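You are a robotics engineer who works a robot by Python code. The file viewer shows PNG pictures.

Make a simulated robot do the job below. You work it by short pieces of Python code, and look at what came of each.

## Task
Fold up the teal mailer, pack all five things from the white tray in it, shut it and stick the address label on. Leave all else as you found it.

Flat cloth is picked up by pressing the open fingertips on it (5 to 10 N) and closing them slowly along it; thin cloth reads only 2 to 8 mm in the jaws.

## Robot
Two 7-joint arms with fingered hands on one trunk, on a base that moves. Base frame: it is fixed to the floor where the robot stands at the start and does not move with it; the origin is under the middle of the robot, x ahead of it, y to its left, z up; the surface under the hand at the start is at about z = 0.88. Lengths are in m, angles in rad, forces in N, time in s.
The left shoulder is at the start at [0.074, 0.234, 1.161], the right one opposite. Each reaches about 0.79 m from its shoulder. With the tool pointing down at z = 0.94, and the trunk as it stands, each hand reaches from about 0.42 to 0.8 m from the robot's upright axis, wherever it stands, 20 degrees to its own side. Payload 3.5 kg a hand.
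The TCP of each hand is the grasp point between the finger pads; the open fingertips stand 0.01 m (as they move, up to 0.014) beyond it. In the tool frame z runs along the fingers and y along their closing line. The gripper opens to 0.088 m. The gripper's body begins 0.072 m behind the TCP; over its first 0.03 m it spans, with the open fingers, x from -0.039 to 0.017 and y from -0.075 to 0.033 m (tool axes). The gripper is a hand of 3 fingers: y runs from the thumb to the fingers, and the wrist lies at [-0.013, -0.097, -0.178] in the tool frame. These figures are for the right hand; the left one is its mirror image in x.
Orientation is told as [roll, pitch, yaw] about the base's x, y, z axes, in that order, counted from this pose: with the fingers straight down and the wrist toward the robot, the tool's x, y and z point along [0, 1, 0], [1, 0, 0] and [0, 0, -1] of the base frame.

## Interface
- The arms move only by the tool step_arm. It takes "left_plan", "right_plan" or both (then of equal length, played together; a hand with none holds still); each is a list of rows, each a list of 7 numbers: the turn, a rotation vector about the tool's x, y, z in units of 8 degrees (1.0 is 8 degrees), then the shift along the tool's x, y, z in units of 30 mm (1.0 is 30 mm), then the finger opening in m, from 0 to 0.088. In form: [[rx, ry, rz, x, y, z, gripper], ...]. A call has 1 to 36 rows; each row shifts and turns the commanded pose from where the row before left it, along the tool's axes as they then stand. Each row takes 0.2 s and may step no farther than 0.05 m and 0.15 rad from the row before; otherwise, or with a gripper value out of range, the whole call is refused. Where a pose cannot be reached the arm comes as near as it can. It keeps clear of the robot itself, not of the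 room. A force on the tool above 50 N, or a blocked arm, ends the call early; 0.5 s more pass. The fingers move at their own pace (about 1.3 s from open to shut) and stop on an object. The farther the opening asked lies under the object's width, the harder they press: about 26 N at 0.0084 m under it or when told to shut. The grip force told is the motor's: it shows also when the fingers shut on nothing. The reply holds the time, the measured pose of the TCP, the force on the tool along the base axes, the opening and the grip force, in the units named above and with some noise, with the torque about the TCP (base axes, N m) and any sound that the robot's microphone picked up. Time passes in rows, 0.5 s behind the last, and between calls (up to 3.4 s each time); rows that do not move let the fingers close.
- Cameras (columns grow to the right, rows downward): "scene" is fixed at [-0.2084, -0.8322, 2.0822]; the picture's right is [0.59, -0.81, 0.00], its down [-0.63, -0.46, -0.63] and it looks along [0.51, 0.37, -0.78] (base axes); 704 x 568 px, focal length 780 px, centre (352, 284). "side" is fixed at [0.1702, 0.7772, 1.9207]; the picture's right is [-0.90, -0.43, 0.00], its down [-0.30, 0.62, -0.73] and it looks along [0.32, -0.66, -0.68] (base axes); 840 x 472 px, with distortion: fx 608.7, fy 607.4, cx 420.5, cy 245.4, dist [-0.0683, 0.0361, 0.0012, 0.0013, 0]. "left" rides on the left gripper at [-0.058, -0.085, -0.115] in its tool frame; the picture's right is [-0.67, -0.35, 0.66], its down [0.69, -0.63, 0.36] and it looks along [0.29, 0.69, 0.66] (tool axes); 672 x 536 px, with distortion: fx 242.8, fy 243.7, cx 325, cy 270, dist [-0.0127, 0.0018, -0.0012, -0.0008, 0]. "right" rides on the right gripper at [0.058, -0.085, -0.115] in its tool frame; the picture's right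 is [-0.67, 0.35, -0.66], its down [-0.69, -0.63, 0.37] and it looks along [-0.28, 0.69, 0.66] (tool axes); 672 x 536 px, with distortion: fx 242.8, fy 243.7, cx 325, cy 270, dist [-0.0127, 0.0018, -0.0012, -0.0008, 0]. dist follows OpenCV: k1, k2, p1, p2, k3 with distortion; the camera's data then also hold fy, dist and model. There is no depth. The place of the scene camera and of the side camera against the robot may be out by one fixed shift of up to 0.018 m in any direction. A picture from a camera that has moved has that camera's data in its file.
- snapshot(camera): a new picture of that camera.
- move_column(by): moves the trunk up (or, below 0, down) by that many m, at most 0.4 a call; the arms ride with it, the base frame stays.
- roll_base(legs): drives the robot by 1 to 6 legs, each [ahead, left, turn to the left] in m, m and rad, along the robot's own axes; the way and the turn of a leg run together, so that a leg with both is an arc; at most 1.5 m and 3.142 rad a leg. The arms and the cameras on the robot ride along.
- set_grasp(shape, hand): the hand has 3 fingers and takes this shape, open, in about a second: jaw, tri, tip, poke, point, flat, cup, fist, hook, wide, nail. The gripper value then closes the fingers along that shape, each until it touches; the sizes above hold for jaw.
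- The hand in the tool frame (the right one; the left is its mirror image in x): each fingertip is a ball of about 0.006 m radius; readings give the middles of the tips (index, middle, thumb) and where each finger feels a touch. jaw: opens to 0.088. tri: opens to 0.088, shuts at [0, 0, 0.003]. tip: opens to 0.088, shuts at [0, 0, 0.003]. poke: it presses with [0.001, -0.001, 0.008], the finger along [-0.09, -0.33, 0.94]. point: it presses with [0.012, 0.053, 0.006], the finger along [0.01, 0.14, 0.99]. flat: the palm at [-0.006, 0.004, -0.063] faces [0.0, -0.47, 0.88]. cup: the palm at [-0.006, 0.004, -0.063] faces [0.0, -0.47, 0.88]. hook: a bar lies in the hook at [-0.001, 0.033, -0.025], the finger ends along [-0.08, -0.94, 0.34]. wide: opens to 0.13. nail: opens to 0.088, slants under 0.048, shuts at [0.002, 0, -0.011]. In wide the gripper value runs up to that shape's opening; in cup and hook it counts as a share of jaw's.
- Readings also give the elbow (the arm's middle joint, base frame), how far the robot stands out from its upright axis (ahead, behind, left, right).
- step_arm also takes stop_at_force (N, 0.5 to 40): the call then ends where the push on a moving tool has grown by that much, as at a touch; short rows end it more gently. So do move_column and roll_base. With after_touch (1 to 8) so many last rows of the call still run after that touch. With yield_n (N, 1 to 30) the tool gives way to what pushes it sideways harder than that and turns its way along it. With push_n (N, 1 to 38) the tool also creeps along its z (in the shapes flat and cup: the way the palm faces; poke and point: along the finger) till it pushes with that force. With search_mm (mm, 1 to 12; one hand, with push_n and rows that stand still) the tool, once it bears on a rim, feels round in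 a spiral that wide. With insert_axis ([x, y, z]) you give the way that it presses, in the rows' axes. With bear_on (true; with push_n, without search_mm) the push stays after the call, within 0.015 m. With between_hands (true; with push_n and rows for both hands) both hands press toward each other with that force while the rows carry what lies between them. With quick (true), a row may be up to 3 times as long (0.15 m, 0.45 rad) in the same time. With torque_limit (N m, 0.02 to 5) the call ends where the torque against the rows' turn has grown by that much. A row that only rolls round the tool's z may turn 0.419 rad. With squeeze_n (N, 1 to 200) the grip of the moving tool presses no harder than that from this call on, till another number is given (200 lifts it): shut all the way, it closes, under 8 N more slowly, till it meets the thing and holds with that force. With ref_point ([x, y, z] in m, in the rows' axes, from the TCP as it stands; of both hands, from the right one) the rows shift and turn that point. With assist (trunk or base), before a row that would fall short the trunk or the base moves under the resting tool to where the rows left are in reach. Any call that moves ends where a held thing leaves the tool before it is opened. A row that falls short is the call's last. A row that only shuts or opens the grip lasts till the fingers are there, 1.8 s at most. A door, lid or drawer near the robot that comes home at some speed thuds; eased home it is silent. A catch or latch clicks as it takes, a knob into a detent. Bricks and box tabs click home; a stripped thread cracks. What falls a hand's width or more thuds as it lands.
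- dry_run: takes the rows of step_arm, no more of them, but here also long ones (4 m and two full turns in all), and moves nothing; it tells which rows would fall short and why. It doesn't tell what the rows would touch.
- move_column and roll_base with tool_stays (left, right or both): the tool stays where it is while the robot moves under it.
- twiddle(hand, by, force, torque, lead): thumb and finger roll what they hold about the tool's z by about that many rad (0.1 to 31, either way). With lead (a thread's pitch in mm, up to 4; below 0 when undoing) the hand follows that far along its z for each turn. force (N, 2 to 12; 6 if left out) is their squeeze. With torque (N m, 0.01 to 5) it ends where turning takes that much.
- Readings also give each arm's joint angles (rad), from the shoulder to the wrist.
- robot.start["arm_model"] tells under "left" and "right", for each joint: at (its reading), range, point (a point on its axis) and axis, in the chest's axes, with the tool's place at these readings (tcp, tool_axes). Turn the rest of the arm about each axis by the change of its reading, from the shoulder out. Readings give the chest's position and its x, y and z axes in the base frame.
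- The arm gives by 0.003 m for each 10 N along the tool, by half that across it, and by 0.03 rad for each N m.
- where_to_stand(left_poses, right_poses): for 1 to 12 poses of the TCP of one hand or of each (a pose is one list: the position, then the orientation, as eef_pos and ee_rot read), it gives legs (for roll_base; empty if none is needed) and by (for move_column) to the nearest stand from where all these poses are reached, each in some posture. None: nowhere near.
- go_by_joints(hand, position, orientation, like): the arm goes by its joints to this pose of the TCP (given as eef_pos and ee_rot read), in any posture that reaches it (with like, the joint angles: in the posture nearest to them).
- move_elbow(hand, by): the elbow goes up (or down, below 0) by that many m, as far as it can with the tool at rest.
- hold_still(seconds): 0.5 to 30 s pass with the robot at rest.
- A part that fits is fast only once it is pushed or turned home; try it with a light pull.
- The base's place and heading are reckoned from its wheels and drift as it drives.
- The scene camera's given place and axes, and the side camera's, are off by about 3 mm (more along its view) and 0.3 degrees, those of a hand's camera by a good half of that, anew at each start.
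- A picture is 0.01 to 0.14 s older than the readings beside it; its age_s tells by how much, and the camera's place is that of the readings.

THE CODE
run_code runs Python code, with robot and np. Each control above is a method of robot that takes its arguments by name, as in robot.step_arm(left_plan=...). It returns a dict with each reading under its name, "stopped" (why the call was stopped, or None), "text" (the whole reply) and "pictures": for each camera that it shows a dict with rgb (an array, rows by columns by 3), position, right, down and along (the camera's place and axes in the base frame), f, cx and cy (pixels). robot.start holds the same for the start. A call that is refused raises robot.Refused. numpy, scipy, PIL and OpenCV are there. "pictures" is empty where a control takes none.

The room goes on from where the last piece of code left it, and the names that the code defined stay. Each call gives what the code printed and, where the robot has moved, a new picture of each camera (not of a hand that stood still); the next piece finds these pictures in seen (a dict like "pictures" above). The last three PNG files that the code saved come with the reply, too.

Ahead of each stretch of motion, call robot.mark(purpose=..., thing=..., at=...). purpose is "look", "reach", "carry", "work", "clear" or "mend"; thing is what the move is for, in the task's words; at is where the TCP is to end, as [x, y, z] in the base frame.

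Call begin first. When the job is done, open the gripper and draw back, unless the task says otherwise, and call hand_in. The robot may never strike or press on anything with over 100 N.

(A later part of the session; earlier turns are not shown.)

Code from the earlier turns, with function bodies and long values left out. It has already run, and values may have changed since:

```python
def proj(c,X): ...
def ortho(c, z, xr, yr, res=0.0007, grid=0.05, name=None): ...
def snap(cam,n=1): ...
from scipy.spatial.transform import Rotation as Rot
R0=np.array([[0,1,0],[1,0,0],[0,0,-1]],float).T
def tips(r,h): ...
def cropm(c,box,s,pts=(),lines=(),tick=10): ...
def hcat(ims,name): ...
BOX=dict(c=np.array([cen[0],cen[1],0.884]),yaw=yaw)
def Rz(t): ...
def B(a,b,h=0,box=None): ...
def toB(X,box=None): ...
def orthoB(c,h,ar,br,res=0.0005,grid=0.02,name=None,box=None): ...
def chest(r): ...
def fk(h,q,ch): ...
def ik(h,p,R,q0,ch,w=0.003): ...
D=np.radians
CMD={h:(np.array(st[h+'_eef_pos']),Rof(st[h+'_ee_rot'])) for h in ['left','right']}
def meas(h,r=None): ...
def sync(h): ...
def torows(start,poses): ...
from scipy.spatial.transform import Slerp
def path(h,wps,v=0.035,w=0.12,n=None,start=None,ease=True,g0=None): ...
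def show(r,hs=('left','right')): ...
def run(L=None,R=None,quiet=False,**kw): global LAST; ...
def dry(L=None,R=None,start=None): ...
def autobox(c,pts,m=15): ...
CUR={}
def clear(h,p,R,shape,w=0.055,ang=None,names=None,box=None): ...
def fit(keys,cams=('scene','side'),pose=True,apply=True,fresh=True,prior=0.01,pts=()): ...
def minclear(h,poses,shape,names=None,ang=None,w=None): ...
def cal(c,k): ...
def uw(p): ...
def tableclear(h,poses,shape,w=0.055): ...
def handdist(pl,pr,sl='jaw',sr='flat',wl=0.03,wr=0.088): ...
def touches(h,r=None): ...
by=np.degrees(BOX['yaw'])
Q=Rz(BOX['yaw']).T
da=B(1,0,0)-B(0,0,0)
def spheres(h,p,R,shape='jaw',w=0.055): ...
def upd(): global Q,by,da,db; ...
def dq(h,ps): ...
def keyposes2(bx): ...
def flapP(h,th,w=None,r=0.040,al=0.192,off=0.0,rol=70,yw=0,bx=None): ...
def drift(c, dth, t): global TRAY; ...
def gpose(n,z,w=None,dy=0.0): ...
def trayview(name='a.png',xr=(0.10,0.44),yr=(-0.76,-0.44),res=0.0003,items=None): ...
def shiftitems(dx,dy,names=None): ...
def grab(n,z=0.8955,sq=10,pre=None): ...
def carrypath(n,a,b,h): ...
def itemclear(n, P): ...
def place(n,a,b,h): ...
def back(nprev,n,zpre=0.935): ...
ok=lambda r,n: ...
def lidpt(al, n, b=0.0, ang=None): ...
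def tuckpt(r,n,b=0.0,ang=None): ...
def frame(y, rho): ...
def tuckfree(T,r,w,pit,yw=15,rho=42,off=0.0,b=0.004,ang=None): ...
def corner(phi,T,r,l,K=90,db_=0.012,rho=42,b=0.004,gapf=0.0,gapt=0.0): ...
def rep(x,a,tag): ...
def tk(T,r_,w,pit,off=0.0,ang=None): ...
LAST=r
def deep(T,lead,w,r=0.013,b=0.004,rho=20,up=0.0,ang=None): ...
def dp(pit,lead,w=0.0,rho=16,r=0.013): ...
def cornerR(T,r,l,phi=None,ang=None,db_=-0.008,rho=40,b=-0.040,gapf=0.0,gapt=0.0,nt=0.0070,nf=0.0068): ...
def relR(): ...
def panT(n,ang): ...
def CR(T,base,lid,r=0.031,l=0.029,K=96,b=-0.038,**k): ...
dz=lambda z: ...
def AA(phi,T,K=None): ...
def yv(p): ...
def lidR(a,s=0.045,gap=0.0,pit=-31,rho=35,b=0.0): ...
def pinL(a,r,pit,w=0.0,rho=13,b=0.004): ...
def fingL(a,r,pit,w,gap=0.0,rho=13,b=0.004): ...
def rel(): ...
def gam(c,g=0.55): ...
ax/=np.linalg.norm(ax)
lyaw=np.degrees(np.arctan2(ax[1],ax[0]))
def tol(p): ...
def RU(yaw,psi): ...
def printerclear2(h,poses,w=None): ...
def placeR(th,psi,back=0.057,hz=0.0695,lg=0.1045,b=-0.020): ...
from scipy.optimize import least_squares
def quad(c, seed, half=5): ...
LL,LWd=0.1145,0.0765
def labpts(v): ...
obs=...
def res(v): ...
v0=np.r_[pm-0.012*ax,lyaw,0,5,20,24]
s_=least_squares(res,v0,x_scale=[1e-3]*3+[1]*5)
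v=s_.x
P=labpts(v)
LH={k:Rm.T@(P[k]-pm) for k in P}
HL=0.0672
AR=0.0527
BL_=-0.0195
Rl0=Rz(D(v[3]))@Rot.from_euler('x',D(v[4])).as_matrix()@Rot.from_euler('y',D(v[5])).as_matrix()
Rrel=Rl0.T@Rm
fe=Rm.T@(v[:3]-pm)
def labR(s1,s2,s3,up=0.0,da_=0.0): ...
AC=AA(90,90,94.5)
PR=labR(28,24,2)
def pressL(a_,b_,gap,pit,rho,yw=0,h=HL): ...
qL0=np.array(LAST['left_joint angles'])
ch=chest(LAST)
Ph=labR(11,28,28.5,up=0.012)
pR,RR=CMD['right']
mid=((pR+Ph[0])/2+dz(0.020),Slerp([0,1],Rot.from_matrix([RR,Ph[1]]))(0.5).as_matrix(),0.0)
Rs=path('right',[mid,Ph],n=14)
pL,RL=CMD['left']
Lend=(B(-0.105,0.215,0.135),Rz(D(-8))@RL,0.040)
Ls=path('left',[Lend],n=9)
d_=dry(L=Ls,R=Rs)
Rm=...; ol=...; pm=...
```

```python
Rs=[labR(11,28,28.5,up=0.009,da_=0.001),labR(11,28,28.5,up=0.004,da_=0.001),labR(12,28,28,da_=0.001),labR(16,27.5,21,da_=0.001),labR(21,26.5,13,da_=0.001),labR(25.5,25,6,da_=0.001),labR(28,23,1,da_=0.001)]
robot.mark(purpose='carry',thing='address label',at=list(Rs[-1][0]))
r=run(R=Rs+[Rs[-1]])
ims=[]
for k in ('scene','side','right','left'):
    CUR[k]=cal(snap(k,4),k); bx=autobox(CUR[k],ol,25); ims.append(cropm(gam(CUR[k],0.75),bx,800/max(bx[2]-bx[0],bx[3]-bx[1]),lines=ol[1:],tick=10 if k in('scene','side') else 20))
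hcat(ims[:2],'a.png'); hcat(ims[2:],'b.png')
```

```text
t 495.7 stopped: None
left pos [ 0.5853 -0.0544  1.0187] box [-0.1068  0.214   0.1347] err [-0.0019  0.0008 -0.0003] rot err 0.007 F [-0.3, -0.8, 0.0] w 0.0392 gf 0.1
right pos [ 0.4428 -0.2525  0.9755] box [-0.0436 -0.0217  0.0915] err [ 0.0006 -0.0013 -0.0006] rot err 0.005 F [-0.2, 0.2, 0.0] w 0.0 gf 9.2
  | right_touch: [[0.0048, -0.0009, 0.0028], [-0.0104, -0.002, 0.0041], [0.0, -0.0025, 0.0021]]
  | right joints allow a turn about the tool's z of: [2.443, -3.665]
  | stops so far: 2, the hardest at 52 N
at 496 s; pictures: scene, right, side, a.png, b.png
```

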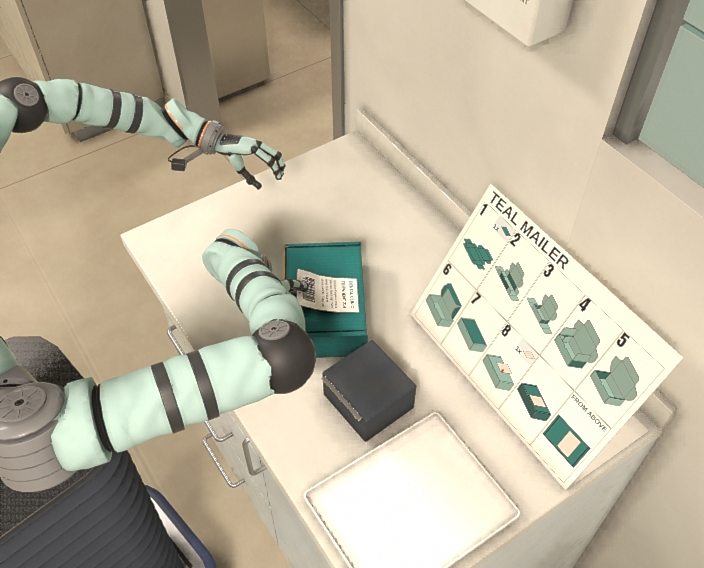

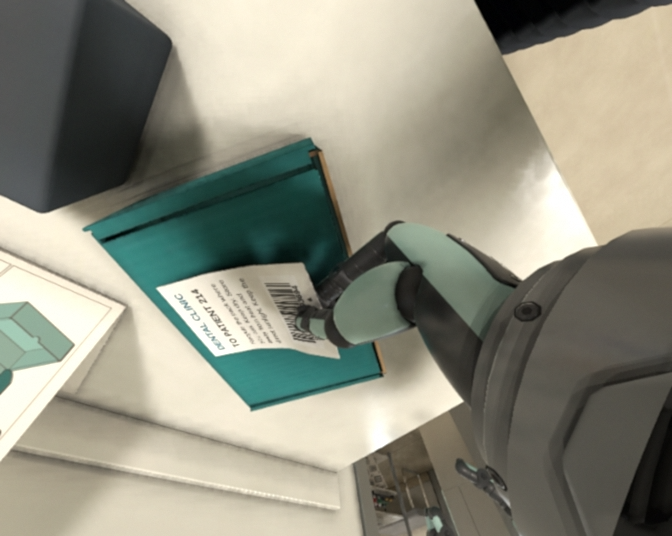

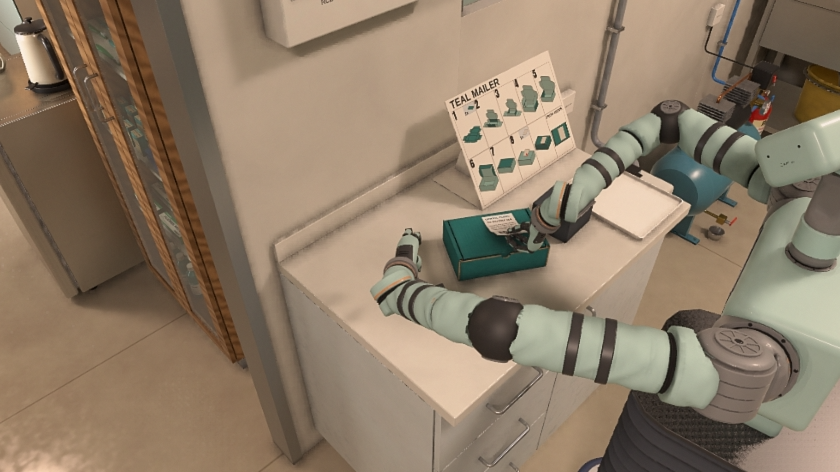

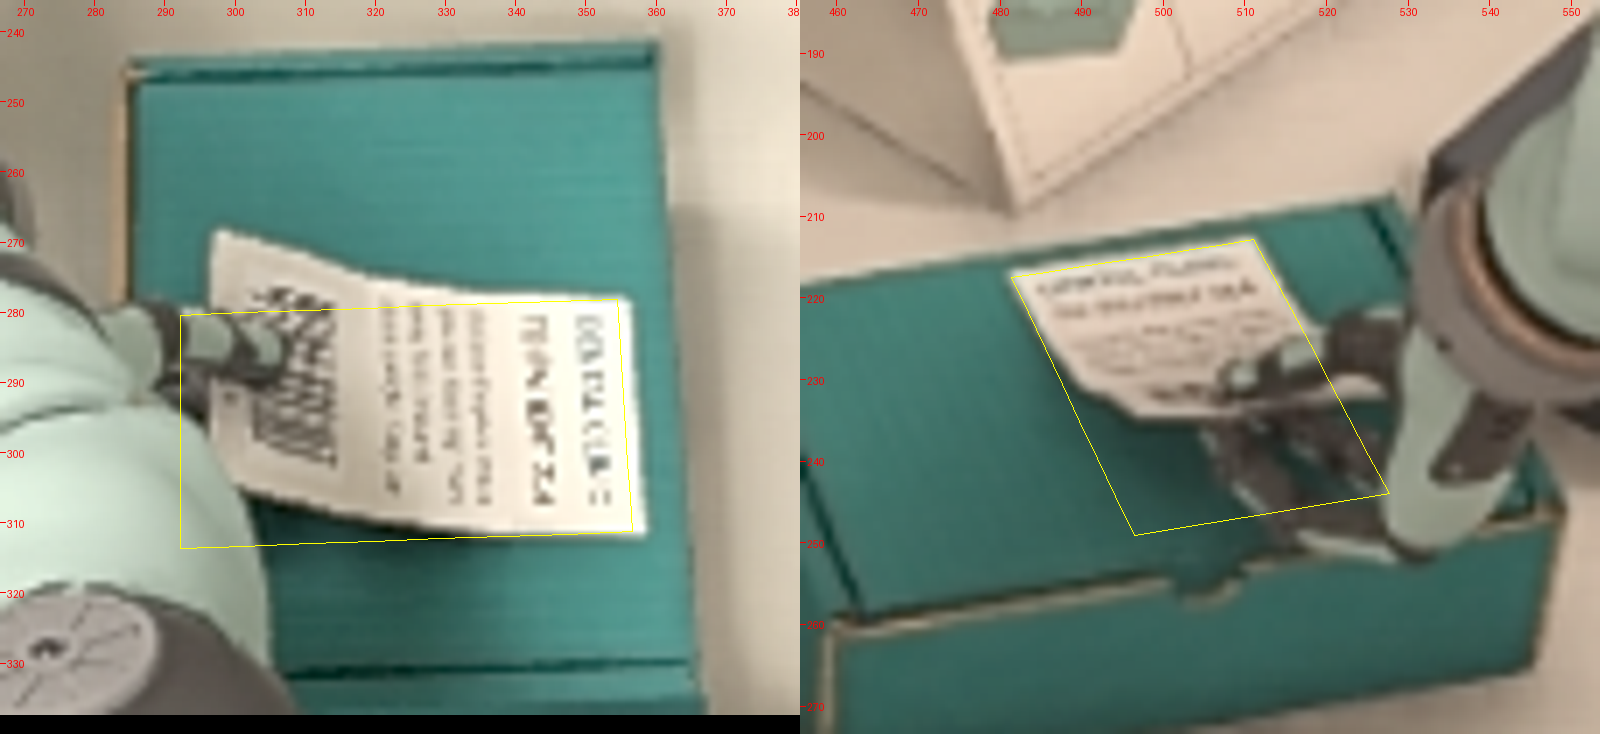

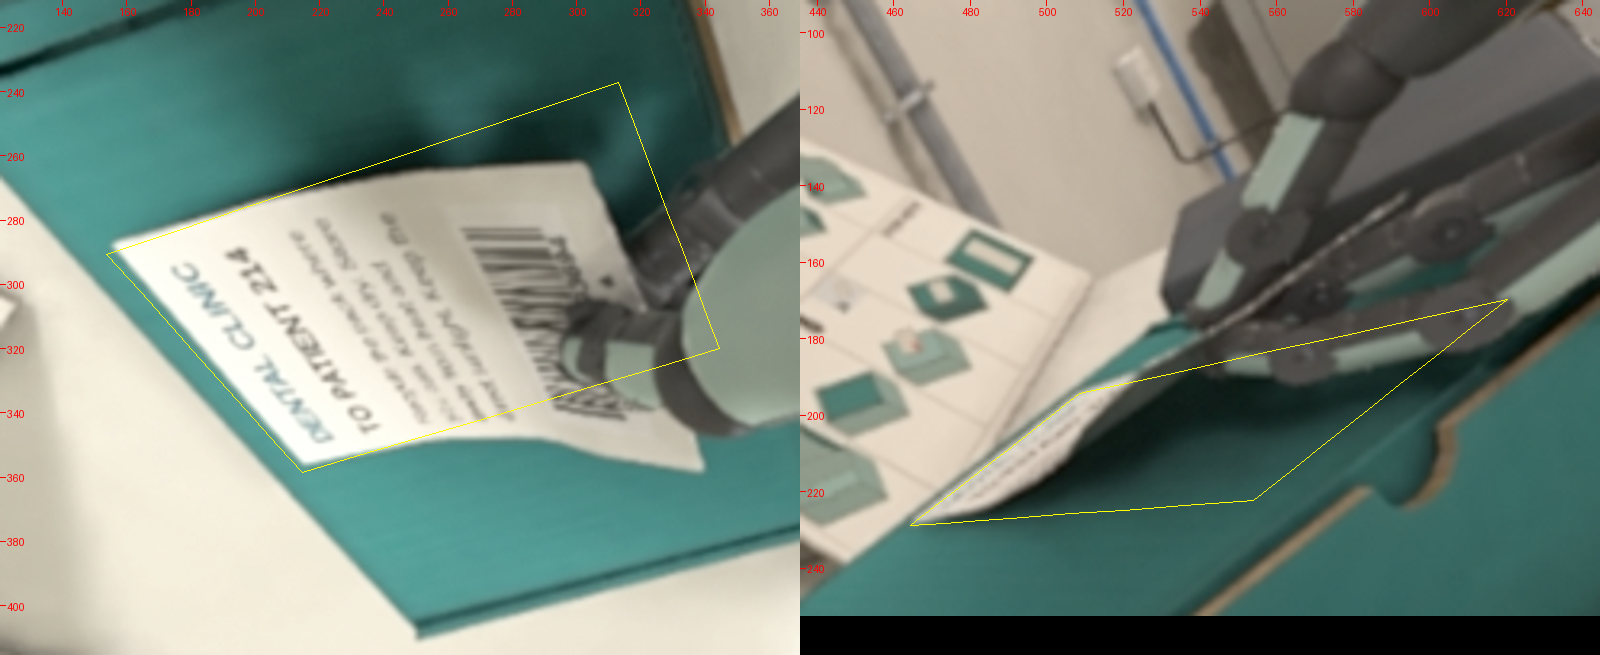

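```python
pR,RR=CMD['right']
Rs=[(pR+dz(0.001),RR,0.008),(pR+dz(0.002),RR,0.016),(pR+dz(0.002)-0.003*da,RR,0.016),(pR+dz(0.002)-0.010*da,RR,0.016),(pR+dz(0.002)-0.019*da,RR,0.016),(pR+dz(0.003)-0.028*da,RR,0.016),(pR+dz(0.006)-0.034*da,RR,0.016)]
print([min(x[0] for x in clear('right',p[0],p[1],'jaw',w=p[2],ang=AC,names=['lid','F']).values()) for p in Rs])
robot.mark(purpose='clear',thing='address label',at=list(Rs[-1][0]))
r=run(R=Rs)
ims=[]
for k in ('scene','side','right','left'):
    CUR[k]=cal(snap(k,4),k); bx=autobox(CUR[k],ol[1:],30); ims.append(cropm(gam(CUR[k],0.75),bx,800/max(bx[2]-bx[0],bx[3]-bx[1]),lines=ol[1:],tick=10 if k in('scene','side') else 20))
hcat(ims[:2],'a.png'); hcat(ims[2:],'b.png')
```

```text
[6.0, 6.2, 6.2, 6.5, 6.6, 7.7, 11.9]
t 497.5 stopped: None
left pos [ 0.5853 -0.0541  1.0188] box [-0.107   0.2142  0.1348] err [-0.0019  0.0011 -0.0002] rot err 0.007 F [-0.3, 0.5, 0.3] w 0.0392 gf 0.1
right pos [ 0.4196 -0.2259  0.9807] box [-0.0789 -0.0228  0.0967] err [-0.001  -0.001  -0.0014] rot err 0.007 F [0.2, -0.3, 0.0] w 0.0199 gf 0.1
  | right_touch: [[0.006, 0.0133, -0.0005], -, -]
  | right joints allow a turn about the tool's z of: [3.142, -3.84]
  | stops so far: 2, the hardest at 52 N
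at 498 s; pictures: scene, right, side, a.png, b.png
```

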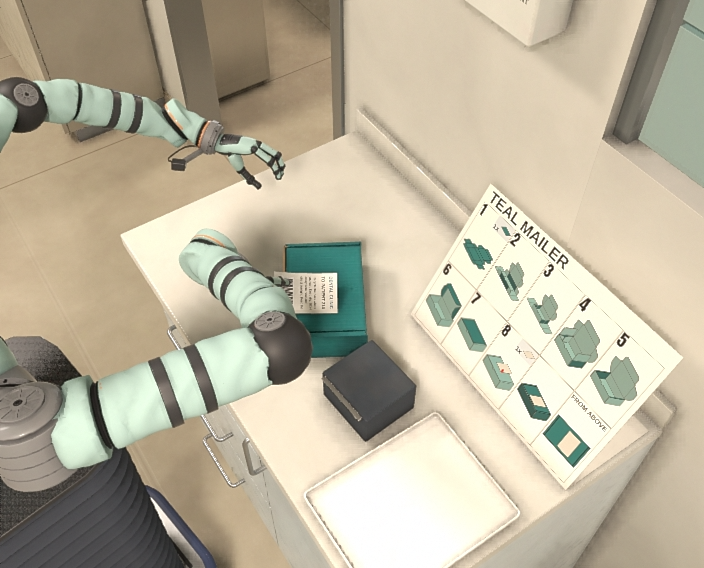

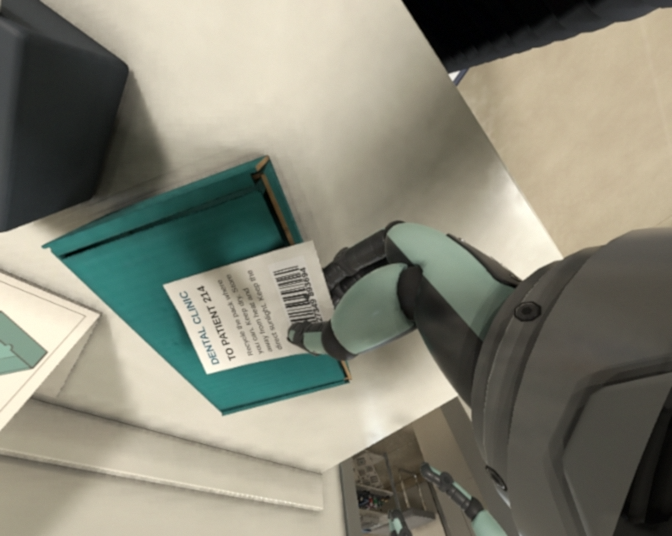

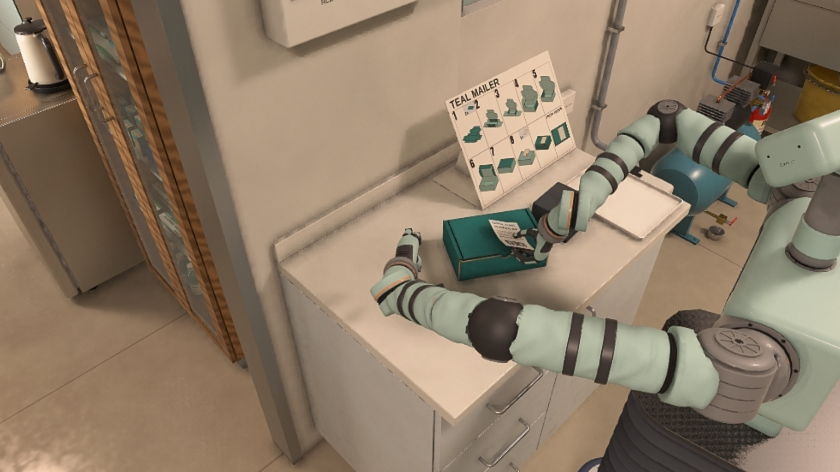

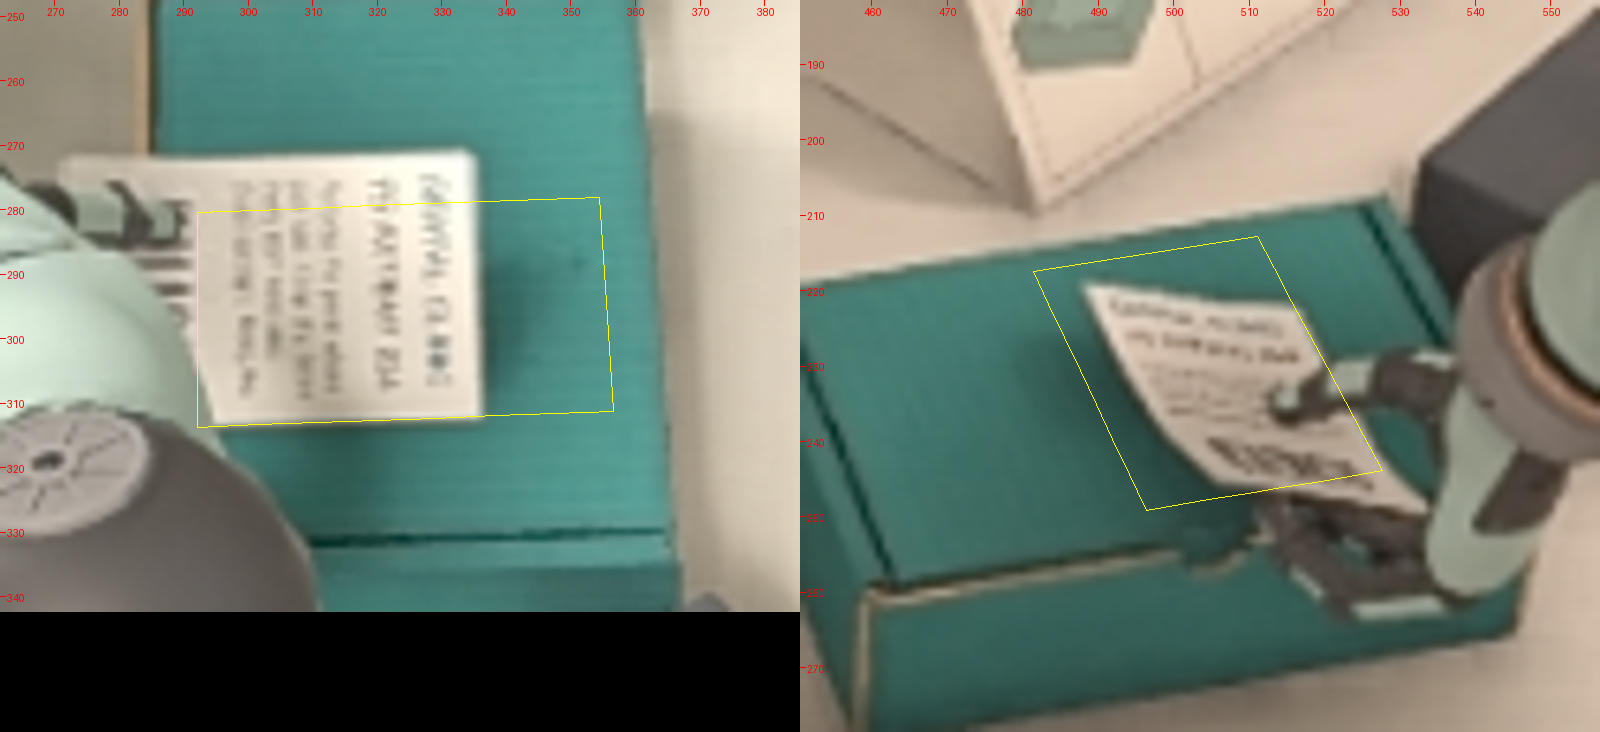

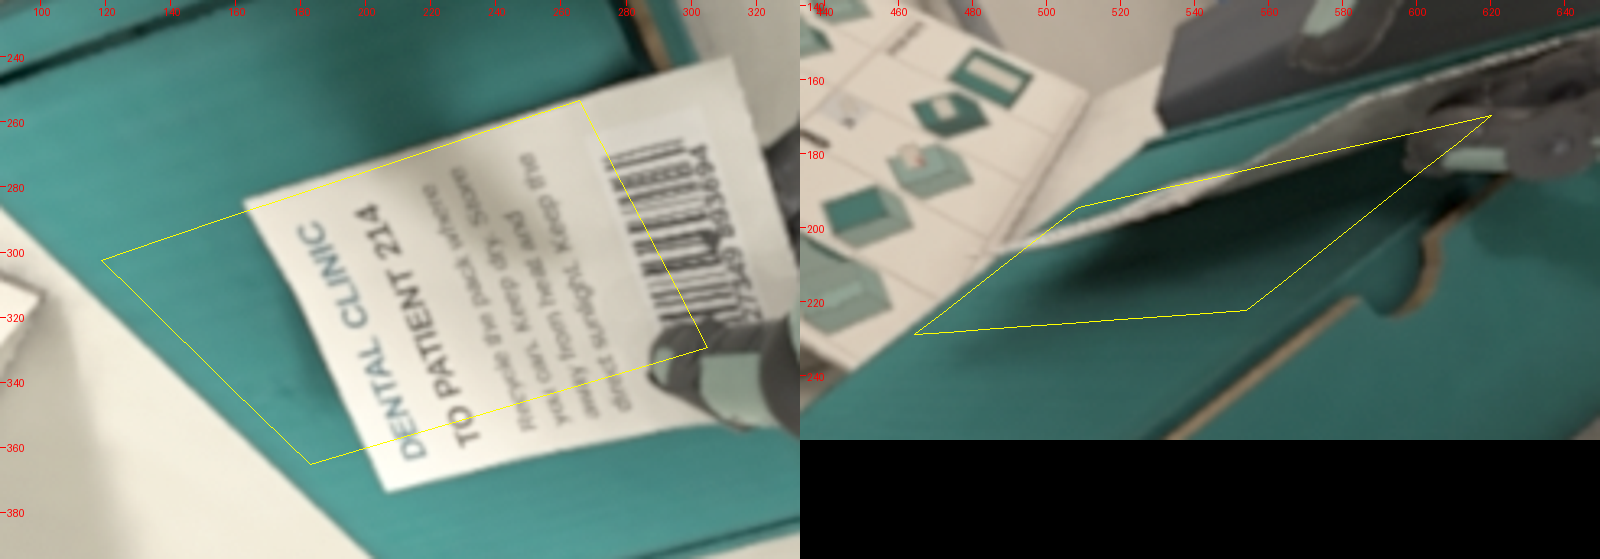

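```python
obs=[('right','R3',(161.8,284)),('right','L3',(206.3,374)),('right','R0',(312.5,239.8)),
     ('scene','L3',(335.2,270.8)),('scene','R3',(336.6,312.2)),('scene','L0',(270.8,271.6)),('side','L3',(487.8,219)),('side','R3',(517.2,222.2)),('side','L0',(505.5,245.5)),('left','L3',(485,207))]
pm,Rm=meas('right')
def res(v):
    P=labpts(v); return np.concatenate([(proj(CUR[k],P[n])-np.array(uv)) for k,n,uv in obs]+[[0.15*(v[7]-v[6]),0.05*(v[6]-v[5])]])
v0=np.r_[pm-0.012*da,by,10,10,10,5]; s_=least_squares(res,v0,x_scale=[1e-3]*3+[1]*5); v2=s_.x
print(v2.round(4),s_.fun.round(1)); P=labpts(v2)
for k in P: print(k,(toB(P[k])*1000).round(1))
print('tips',(toB(tips(r,'right'))*1000).round(1),touches('right'))
print('robot',uw(np.array([-0.0853,-0.0429,0])),LAST['stands out'] if 'stands out' in LAST else '')
hcat([cropm(gam(CUR['left'],0.6),(470,90,672,260),5,tick=20),cropm(gam(CUR['right'],0.8),(140,210,380,400),4,tick=20,lines=[np.array([P[k] for k in ('L0','L1','L2','L3','R3','R2','R1','R0','L0')])])],'a.png')
```

```text
[  0.4051  -0.2155   0.9795 -51.8709  17.1221  24.2935   1.3953   0.0113] [-0.6 -0.3  1.3  0.   0.4 -0.4 -0.9  2.7 -1.5  1.2  1.2 -0.3  1.7  0.4  0.8  0.1  1.3  0.1 -4.8  0.1 -0.2 -1.1]
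L0 [-95.4   9.1 106.8]
R0 [-96.8 -64.   84.2]
L1 [-60.5  13.1  91.8]
R1 [-61.9 -60.   69.2]
L2 [-22.3  12.6  90.9]
R2 [-23.8 -60.5  68.3]
L3 [15.8 11.8 90.9]
R3 [ 14.4 -61.3  68.3]
tips [[-82.5 -27.2  79.4]
 [-86.3 -13.   84.7]
 [-69.3 -21.  107.9]] [array([-82.9, -28.8,  84. ]), None, None]
robot [ 0.3722 -0.3693] [0.697, 0.256, 0.415, 0.399]
at 498 s; pictures: a.png
```

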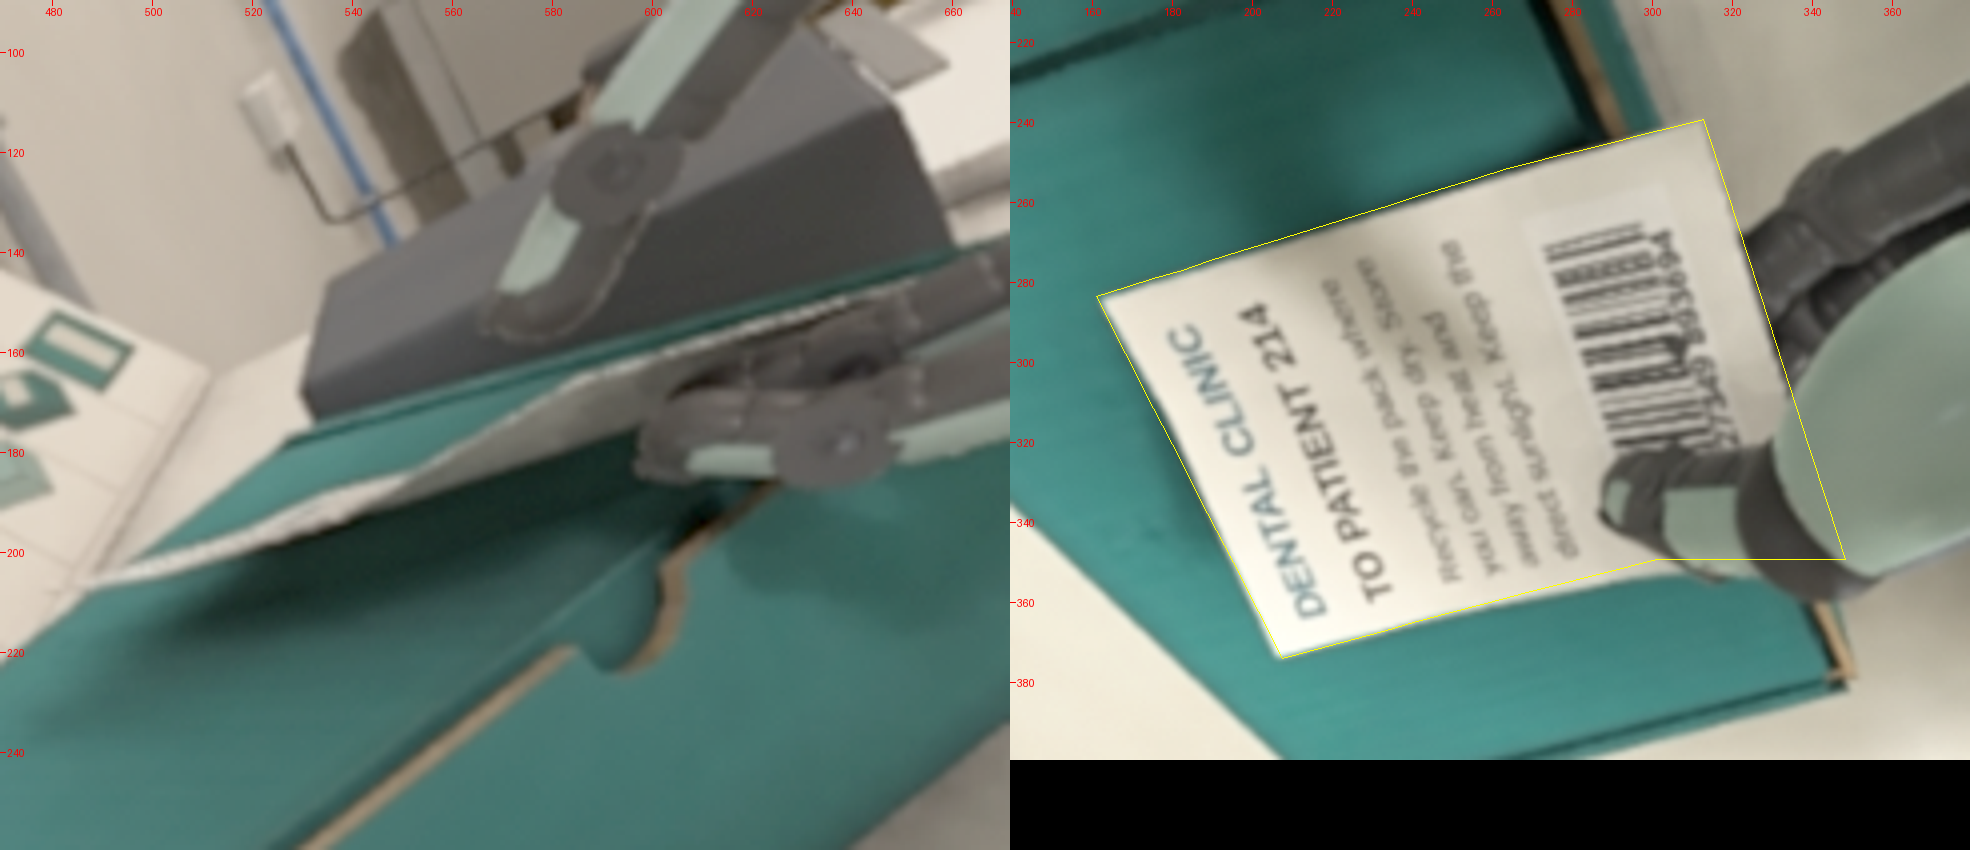

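```python
ch=chest(LAST); sh=fk('left',np.array(LAST['left_joint angles']),ch)[2][1]; print('shoulder',sh.round(3))
PR=labR(28,23,1,da_=-0.001)
Rset=[(PR[0],PR[1],0.0),(PR[0]+dz(0.002),PR[1],0.016)]
cR=[spheres('right',p[0],p[1],'jaw',p[2]) for p in Rset]; cRc=np.vstack([c for c,_ in cR]); cRr=np.concatenate([x for _,x in cR])
S=np.radians([28,23,1]); labp=np.array([B(AR-LL/3*np.cos(S[i:]).sum(),BL_+bb,HL+LL/3*np.sin(S[i:]).sum()) for i in (0,1) for bb in np.linspace(-0.038,0.038,9)])
out={}
for dzt in (0,-0.08,-0.14):
    res_=[]
    for pit in range(0,60,5):
      for rho in range(0,75,5):
        for yw in range(-40,45,5):
            p=pressL(0.032,-0.012,0,pit,rho,yw); wr=p[0]+p[1]@np.array([0.013,-0.097,-0.178]); dw=np.linalg.norm(wr-sh-dz(dzt))
            if dw>0.570 or p[1][2,2]>-0.55: continue
            c,rr=spheres('left',p[0],p[1],'jaw',0.0); d1=(np.linalg.norm(c[:,None]-cRc[None],axis=2)-rr[:,None]-cRr[None]).min(); d2=(np.linalg.norm(c[:,None]-labp[None],axis=2)-rr[:,None]).min()
            res_.append((round(min(d1,d2+0.012)*1000,1),round(d1*1000),round(d2*1000),pit,rho,yw,round(dw,3)))
    res_.sort(reverse=True); print(dzt,res_[:6])
```

```text
shoulder [0.011 0.184 1.246]
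0 [(np.float64(1.3), 1, 23, 0, 45, 35, np.float64(0.567)), (np.float64(0.7), 1, 28, 0, 40, 35, np.float64(0.568)), (np.float64(-0.3), 0, 13, 0, 55, 35, np.float64(0.567)), (np.float64(-0.7), -1, 18, 0, 50, 35, np.float64(0.566)), (np.float64(-2.4), -2, -6, 50, 25, 15, np.float64(0.564)), (np.float64(-2.5), -2, -9, 50, 30, 20, np.float64(0.564))]
-0.08 [(np.float64(16.9), 17, 5, 35, 35, 0, np.float64(0.569)), (np.float64(16.1), 16, 20, 0, 55, 25, np.float64(0.567)), (np.float64(15.6), 17, 4, 35, 40, 5, np.float64(0.566)), (np.float64(15.6), 16, 8, 30, 40, 5, np.float64(0.568)), (np.float64(14.6), 15, 6, 30, 45, 10, np.float64(0.565)), (np.float64(14.0), 16, 2, 35, 45, 10, np.float64(0.564))]
-0.14 [(np.float64(22.4), 23, 10, 25, 45, 5, np.float64(0.569)), (np.float64(20.6), 25, 9, 40, 25, -10, np.float64(0.57)), (np.float64(20.3), 23, 8, 25, 50, 10, np.float64(0.564)), (np.float64(20.3), 22, 8, 30, 40, 0, np.float64(0.57)), (np.float64(20.1), 20, 14, 35, 0, -30, np.float64(0.566)), (np.float64(20.0), 20, 12, 20, 50, 10, np.float64(0.567))]
at 498 s; pictures: none, as the robot has not moved
```

```python
def rpy(R): return Rot.from_matrix(R@R0.T).as_euler('xyz')
print(np.round(rpy(meas('left')[1]),3),LAST['left_ee_rot'])
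for pit,rho,yw in [(25,45,5),(25,45,0),(22,50,0),(20,50,-8)]:
    p=pressL(0.032,-0.012,0,pit,rho,yw)
    w_=robot.where_to_stand(left_poses=[list(p[0])+list(rpy(p[1]))],right_poses=[list(PR[0])+list(rpy(PR[1]))]); print(pit,rho,yw,handdist(p,(PR[0],PR[1]),'jaw','jaw',0.0,0.016),w_['text'][:300])
    d_=robot.dry_run(left_plan=torows(CMD['left'],path('left',[(p[0]+dz(0.03),p[1],0.0),p],n=12))); print('   ',d_['text'][:350].split('\n')[0])
```

```text
[-0.233 -0.633 -1.031] [-0.233, -0.633, -1.031]
25 45 5 (np.float64(22.9), 2, 0) legs: []
by: -0.3
    left hand would fall short: row 11, 12 (row 11: the arm is stretched; short by 0.017 m and 0.0 rad; the last pose is in reach with the trunk moved by -0.1 m; with assist the robot looks for a place from which the rows are in reach)
25 45 0 (np.float64(27.3), 24, 28) legs: [[0.075, -0.075, 0.0]]
by: -0.1
    left hand would fall short: row 9, 10, 11, 12 (row 9: the arm is stretched; short by 0.006 m and 0.035 rad; the last pose is in reach with the trunk moved by -0.15 m; with assist the robot looks for a place from which the rows are in reach)
22 50 0 (np.float64(31.1), 24, 28) legs: [[0.075, 0.0, 0.0]]
by: -0.2
    left hand would fall short: row 8, 9, 10, 11, 12 (row 8: the arm is stretched; short by 0.008 m and 0.035 rad; the last pose is in reach with the trunk moved by -0.15 m; with assist the robot looks for a place from which the rows are in reach)
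20 50 -8 (np.float64(37.5), 24, 28) legs: [[0.075, 0.0, 0.0]]
by: -0.2
    left hand would fall short: row 7, 8, 9, 10, 11, 12 (row 7: the arm is stretched; short by 0.018 m and 0.052 rad; the last pose is in reach with the trunk moved by -0.2 m; with assist the robot looks for a place from which the rows are in reach)
at 498 s; pictures: scene, side
```

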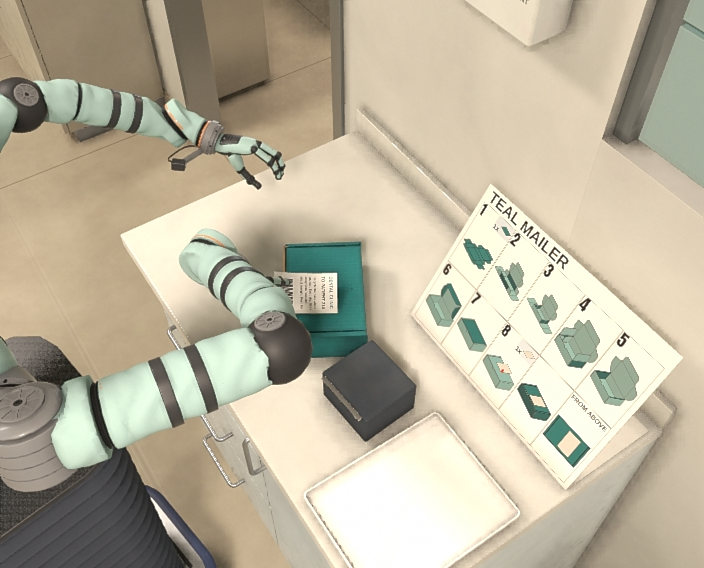

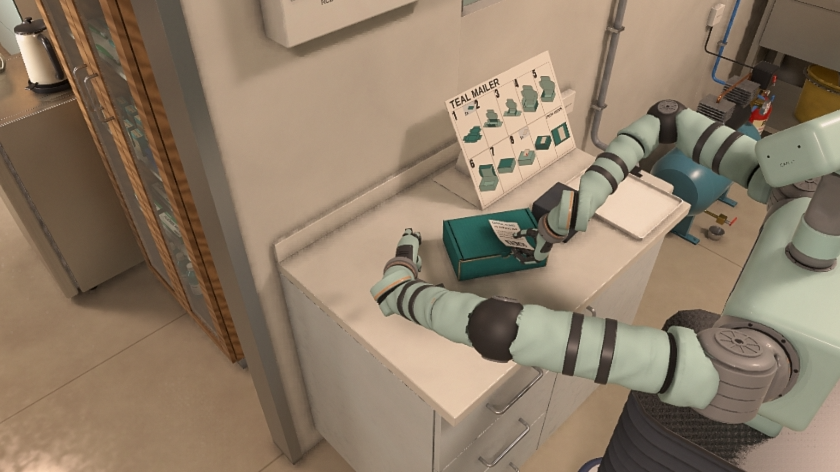

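```python
print(LAST['left_elbow'],LAST['right_elbow'])
pR,RR=CMD['right']
Ph=labR(14,31,31.5,up=0.010,da_=-0.001)
robot.mark(purpose='mend',thing='address label',at=list(Ph[0]))
r=run(R=[(pR-dz(0.002),RR,0.0)],squeeze_n=10,quiet=True); print(r['right_touch'],r['right_gripper_force'])
mid=(pR*0.75+Ph[0]*0.25+dz(0.016),Slerp([0,1],Rot.from_matrix([RR,Ph[1]]))(0.6).as_matrix(),0.0)
r=run(R=path('right',[mid,Ph],n=7),quiet=True); print(r['stopped'],r['right_touch'])
r=robot.move_column(by=-0.15,tool_stays='both'); LAST=r; show(r); print(r['left_elbow'],r['right_elbow'],r['chest position'],r['chest axes'])
pm,Rm=meas('right'); Pw={k:pm+Rm@x for k,x in LH.items()}
ol[0]=np.array([Pw[k] for k in ('L0','L1','L2','L3','R3','R2','R1','R0','L0')])
ims=[]
for k in ('scene','side','right','left'):
    CUR[k]=cal(snap(k,4),k); bx=autobox(CUR[k],ol,25); ims.append(cropm(CUR[k],bx,800/max(bx[2]-bx[0],bx[3]-bx[1]),lines=ol,tick=10 if k in('scene','side') else 20))
hcat(ims[:2],'a.png'); hcat(ims[2:],'b.png')
```

```text
[0.3081, 0.2335, 1.2382] [0.1843, -0.4322, 1.2487]
[[0.0057, 0.0058, 0.0024], None, None] 0.1
None [[0.0058, 0.0032, 0.0034], [-0.0082, -0.0024, 0.0031], [-0.0013, -0.0003, 0.003]]
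t 503.9 stopped: None
left pos [ 0.587  -0.0547  1.0208] box [-0.1055  0.2152  0.1368] err [-0.0002  0.0005  0.0018] rot err 0.005 F [-0.4, -0.2, -0.2] w 0.0392 gf 0.0
right pos [ 0.4448 -0.2572  1.0028] box [-0.0387 -0.0231  0.1188] err [-0.0002 -0.0025 -0.0009] rot err 0.006 F [0.0, -0.2, -0.1] w 0.0001 gf 10.2
  | right_touch: [[0.0061, 0.0032, 0.0023], [-0.0083, -0.0026, 0.0036], [0.0005, -0.0005, 0.0016]]
  | stops so far: 2, the hardest at 52 N
[0.3142, 0.2853, 1.2047] [0.2041, -0.4552, 1.1966] [-0.0362, -0.0487, 1.074] [[0.9552, -0.1784, -0.2363], [0.1835, 0.983, -0.0004], [0.2323, -0.0429, 0.9717]]
at 504 s; pictures: scene, right, side, a.png, b.png
```

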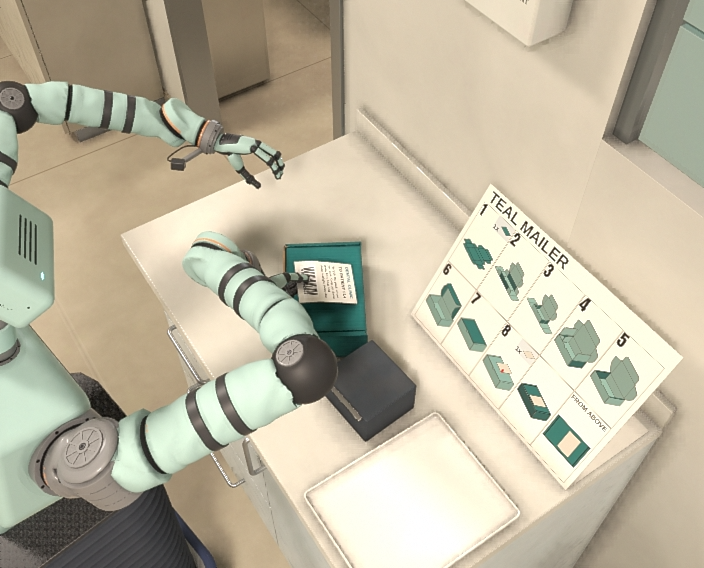

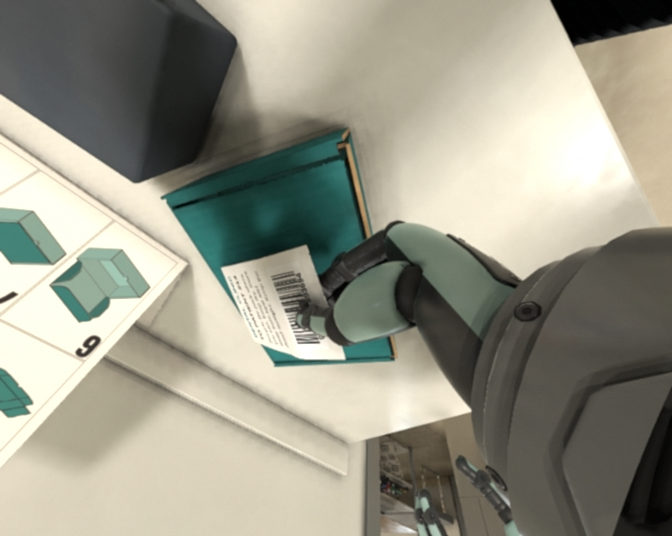

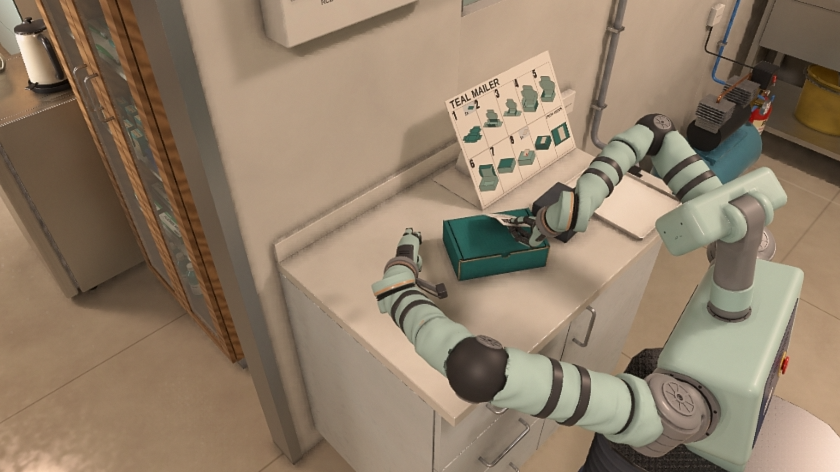

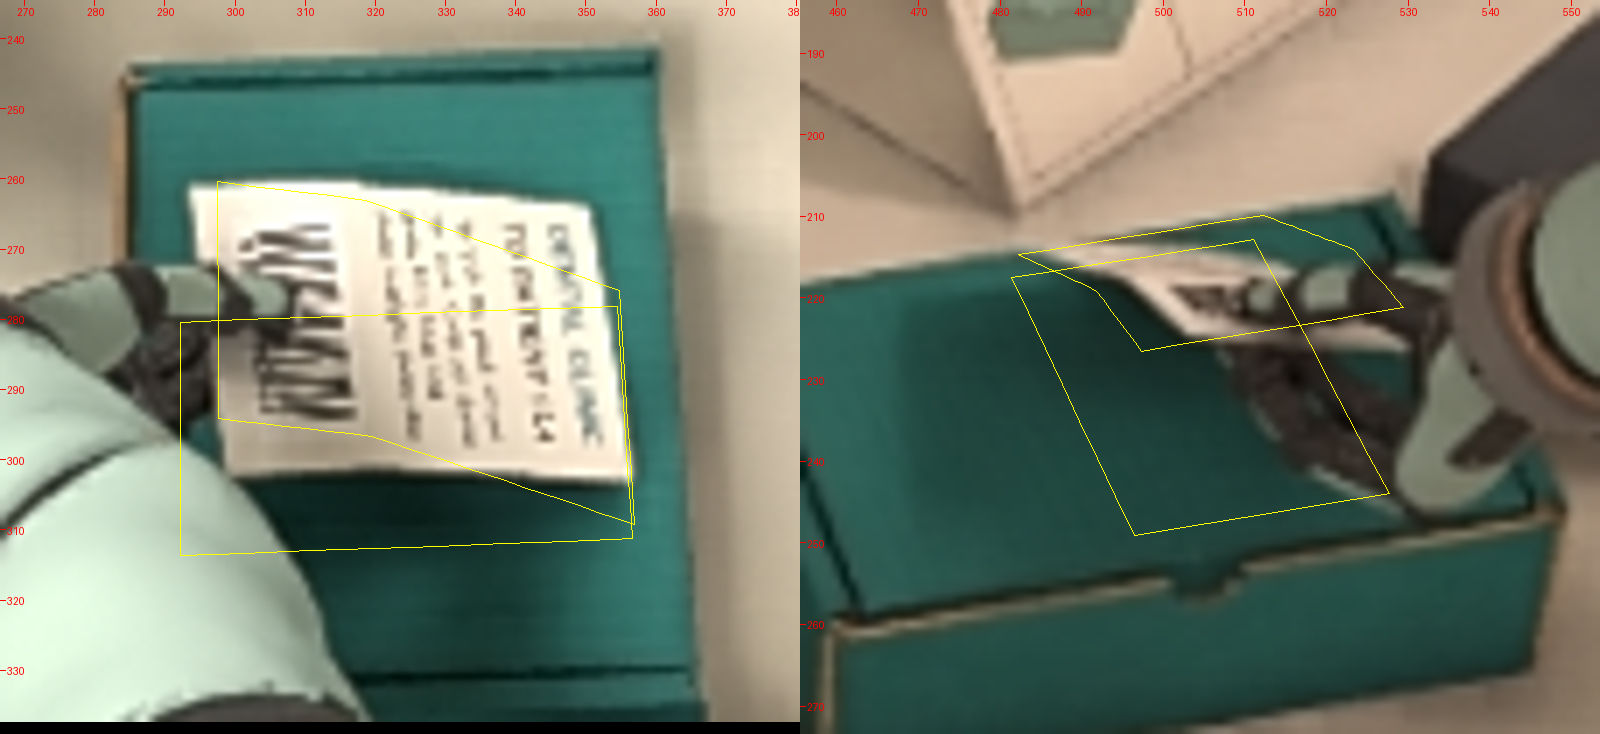

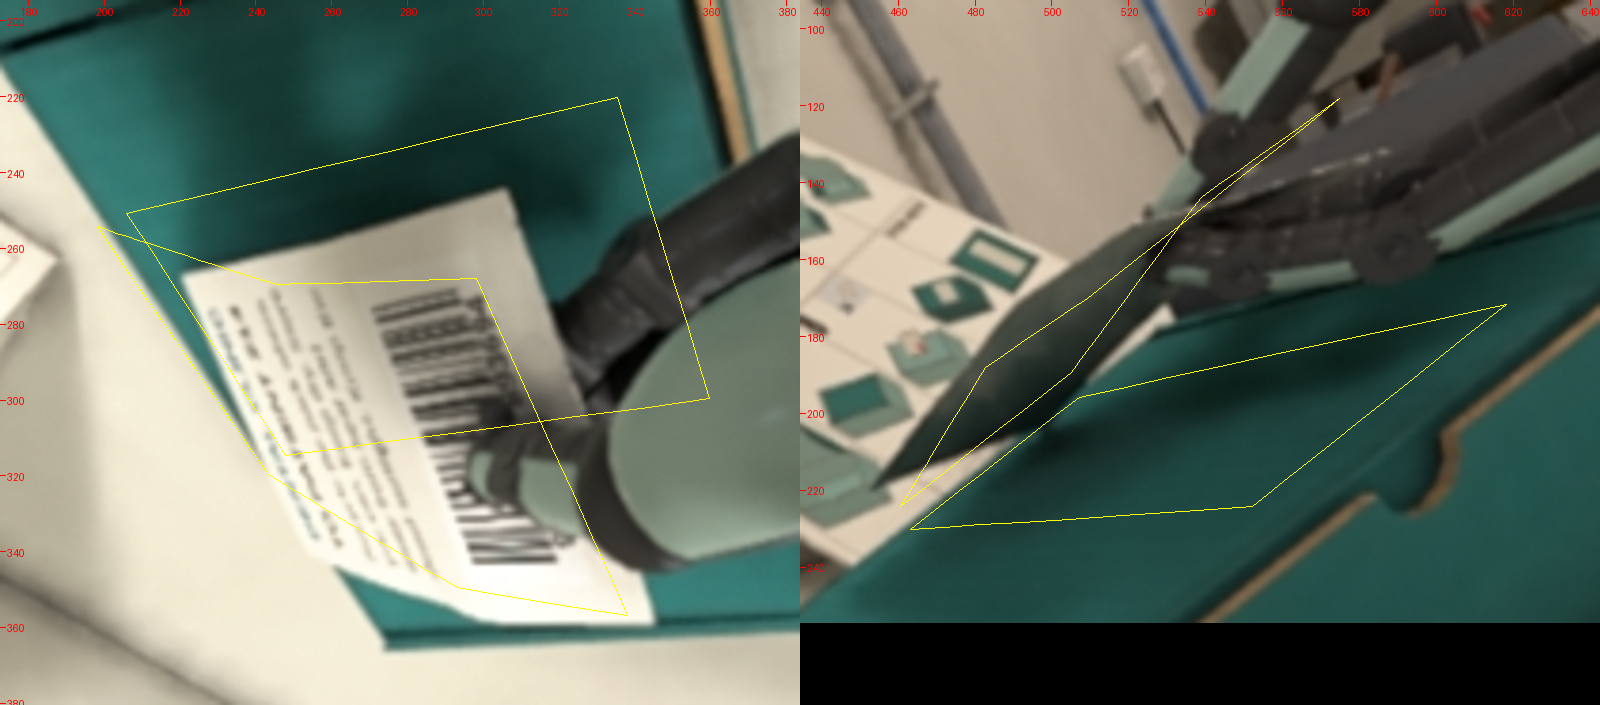

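```python
obs=[('right','R3',(220.3,266.2)),('right','R0',(306.7,244)),('right','L0',(345.3,360)),('right','L3',(253.5,340.5)),
     ('scene','L0',(293.2,261)),('scene','L3',(350.7,264)),('scene','R3',(356.5,303.6)),('scene','R0',(299,302.6)),('side','L0',(503,224.6)),('left','L3',(453.3,220))]
pm,Rm=meas('right')
def res(v):
    P=labpts(v); return np.concatenate([(proj(CUR[k],P[n])-np.array(uv)) for k,n,uv in obs]+[[0.15*(v[7]-v[6]-3),0.15*(v[6]-v[5]-16)]])
v0=np.r_[pm-0.012*da,by,15,10,26,28]; s_=least_squares(res,v0,x_scale=[1e-3]*3+[1]*5); v3=s_.x
print(v3.round(4),s_.fun.round(1)); P=labpts(v3)
for k in P: print(k,(toB(P[k])*1000).round(1))
ol[0]=np.array([P[k] for k in ('L0','L1','L2','L3','R3','R2','R1','R0','L0')])
hcat([cropm(gam(CUR['left'],0.6),(440,90,640,240),4.5,tick=20,lines=ol[:1]),cropm(gam(CUR['right'],1.3),(200,230,370,380),5,tick=20,lines=ol[:1])],'a.png')
Rl0=Rz(D(v3[3]))@Rot.from_euler('x',D(v3[4])).as_matrix()@Rot.from_euler('y',D(v3[5])).as_matrix()
Rrel=Rl0.T@Rm; fe=Rm.T@(v3[:3]-pm); LH={k:Rm.T@(P[k]-pm) for k in P}
sync('left'); ch=chest(LAST); q=np.array(LAST['right_joint angles']); print(q.round(2))
for s in [(11,28,28.5),(20,27,14),(28,23,1),(22,22,1)]:
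    p=labR(*s); q,e,er=ik('right',p[0],p[1],q,ch); print(s,(toB(p[0])*1000).round(1),'z',(Q@p[1][:,2]).round(2),'y',(Q@p[1][:,1]).round(2),clear('right',p[0],p[1],'jaw',w=0.016,ang=AC,names=['lid','F']),round(e,3),q.round(2),[handdist(pressL(0.032,-0.012,0,*o),p,'jaw','jaw',0.0,0.016) for o in [(22,50,0),(20,50,-8),(20,55,-12)]])
```

```text
[  0.4309  -0.2485   1.0057 -45.85    19.0513  10.1874  28.9128  33.7427] [-0.1 -0.8 -1.   0.   0.1 -0.3 -1.   0.4 -0.8  0.2 -1.4  0.8 -2.   0.7 -2.1 -0.4 -0.1  0.6 -2.6  1.2  0.3  0.4]
L0 [-57.3   7.7 134.2]
R0 [-51.1 -64.3 109.2]
L1 [-20.1  13.1 127.8]
R1 [-13.9 -58.9 102.9]
L2 [ 12.7  21.9 110.4]
R2 [ 18.9 -50.1  85.4]
L3 [43.7 31.5 90.4]
R3 [ 49.9 -40.5  65.4]
[ 2.05  0.97 -1.53  2.09  1.71 -1.77 -0.7 ]
(11, 28, 28.5) [-36.1 -16.8 106.4] z [ 0.9   0.27 -0.34] y [-0.25 -0.34 -0.91] {'lid': (12.3, 16), 'F': (14.0, 16)} 0.0 [ 2.14  0.78 -1.65  1.82  2.05 -1.96 -0.79] [(np.float64(11.1), 2, 0), (np.float64(29.3), 24, 28), (np.float64(35.6), 24, 28)]
(20, 27, 14) [-39.2 -16.8 100.1] z [ 0.83  0.27 -0.48] y [-0.38 -0.34 -0.86] {'lid': (12.3, 20), 'F': (14.3, 18)} 0.0 [ 2.09  0.82 -1.58  1.78  2.13 -1.91 -0.9 ] [(np.float64(12.0), 2, 0), (np.float64(28.0), 24, 28), (np.float64(34.3), 24, 28)]
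(28, 23, 1) [-40.4 -16.8  92. ] z [ 0.76  0.27 -0.59] y [-0.5  -0.34 -0.8 ] {'lid': (5.2, 20), 'F': (10.9, 18)} 0.0 [ 2.05  0.85 -1.52  1.73  2.21 -1.88 -0.99] [(np.float64(12.3), 2, 0), (np.float64(26.5), 24, 28), (np.float64(32.5), 24, 28)]
(22, 22, 1) [-41.5 -16.8  89.3] z [ 0.82  0.27 -0.51] y [-0.41 -0.34 -0.85] {'lid': (1.6, 20), 'F': (4.5, 18)} 0.0 [ 2.07  0.82 -1.57  1.78  2.13 -1.89 -0.91] [(np.float64(7.6), 2, 0), (np.float64(25.1), 2, 0), (np.float64(34.1), 24, 28)]
at 504 s; pictures: a.png
```

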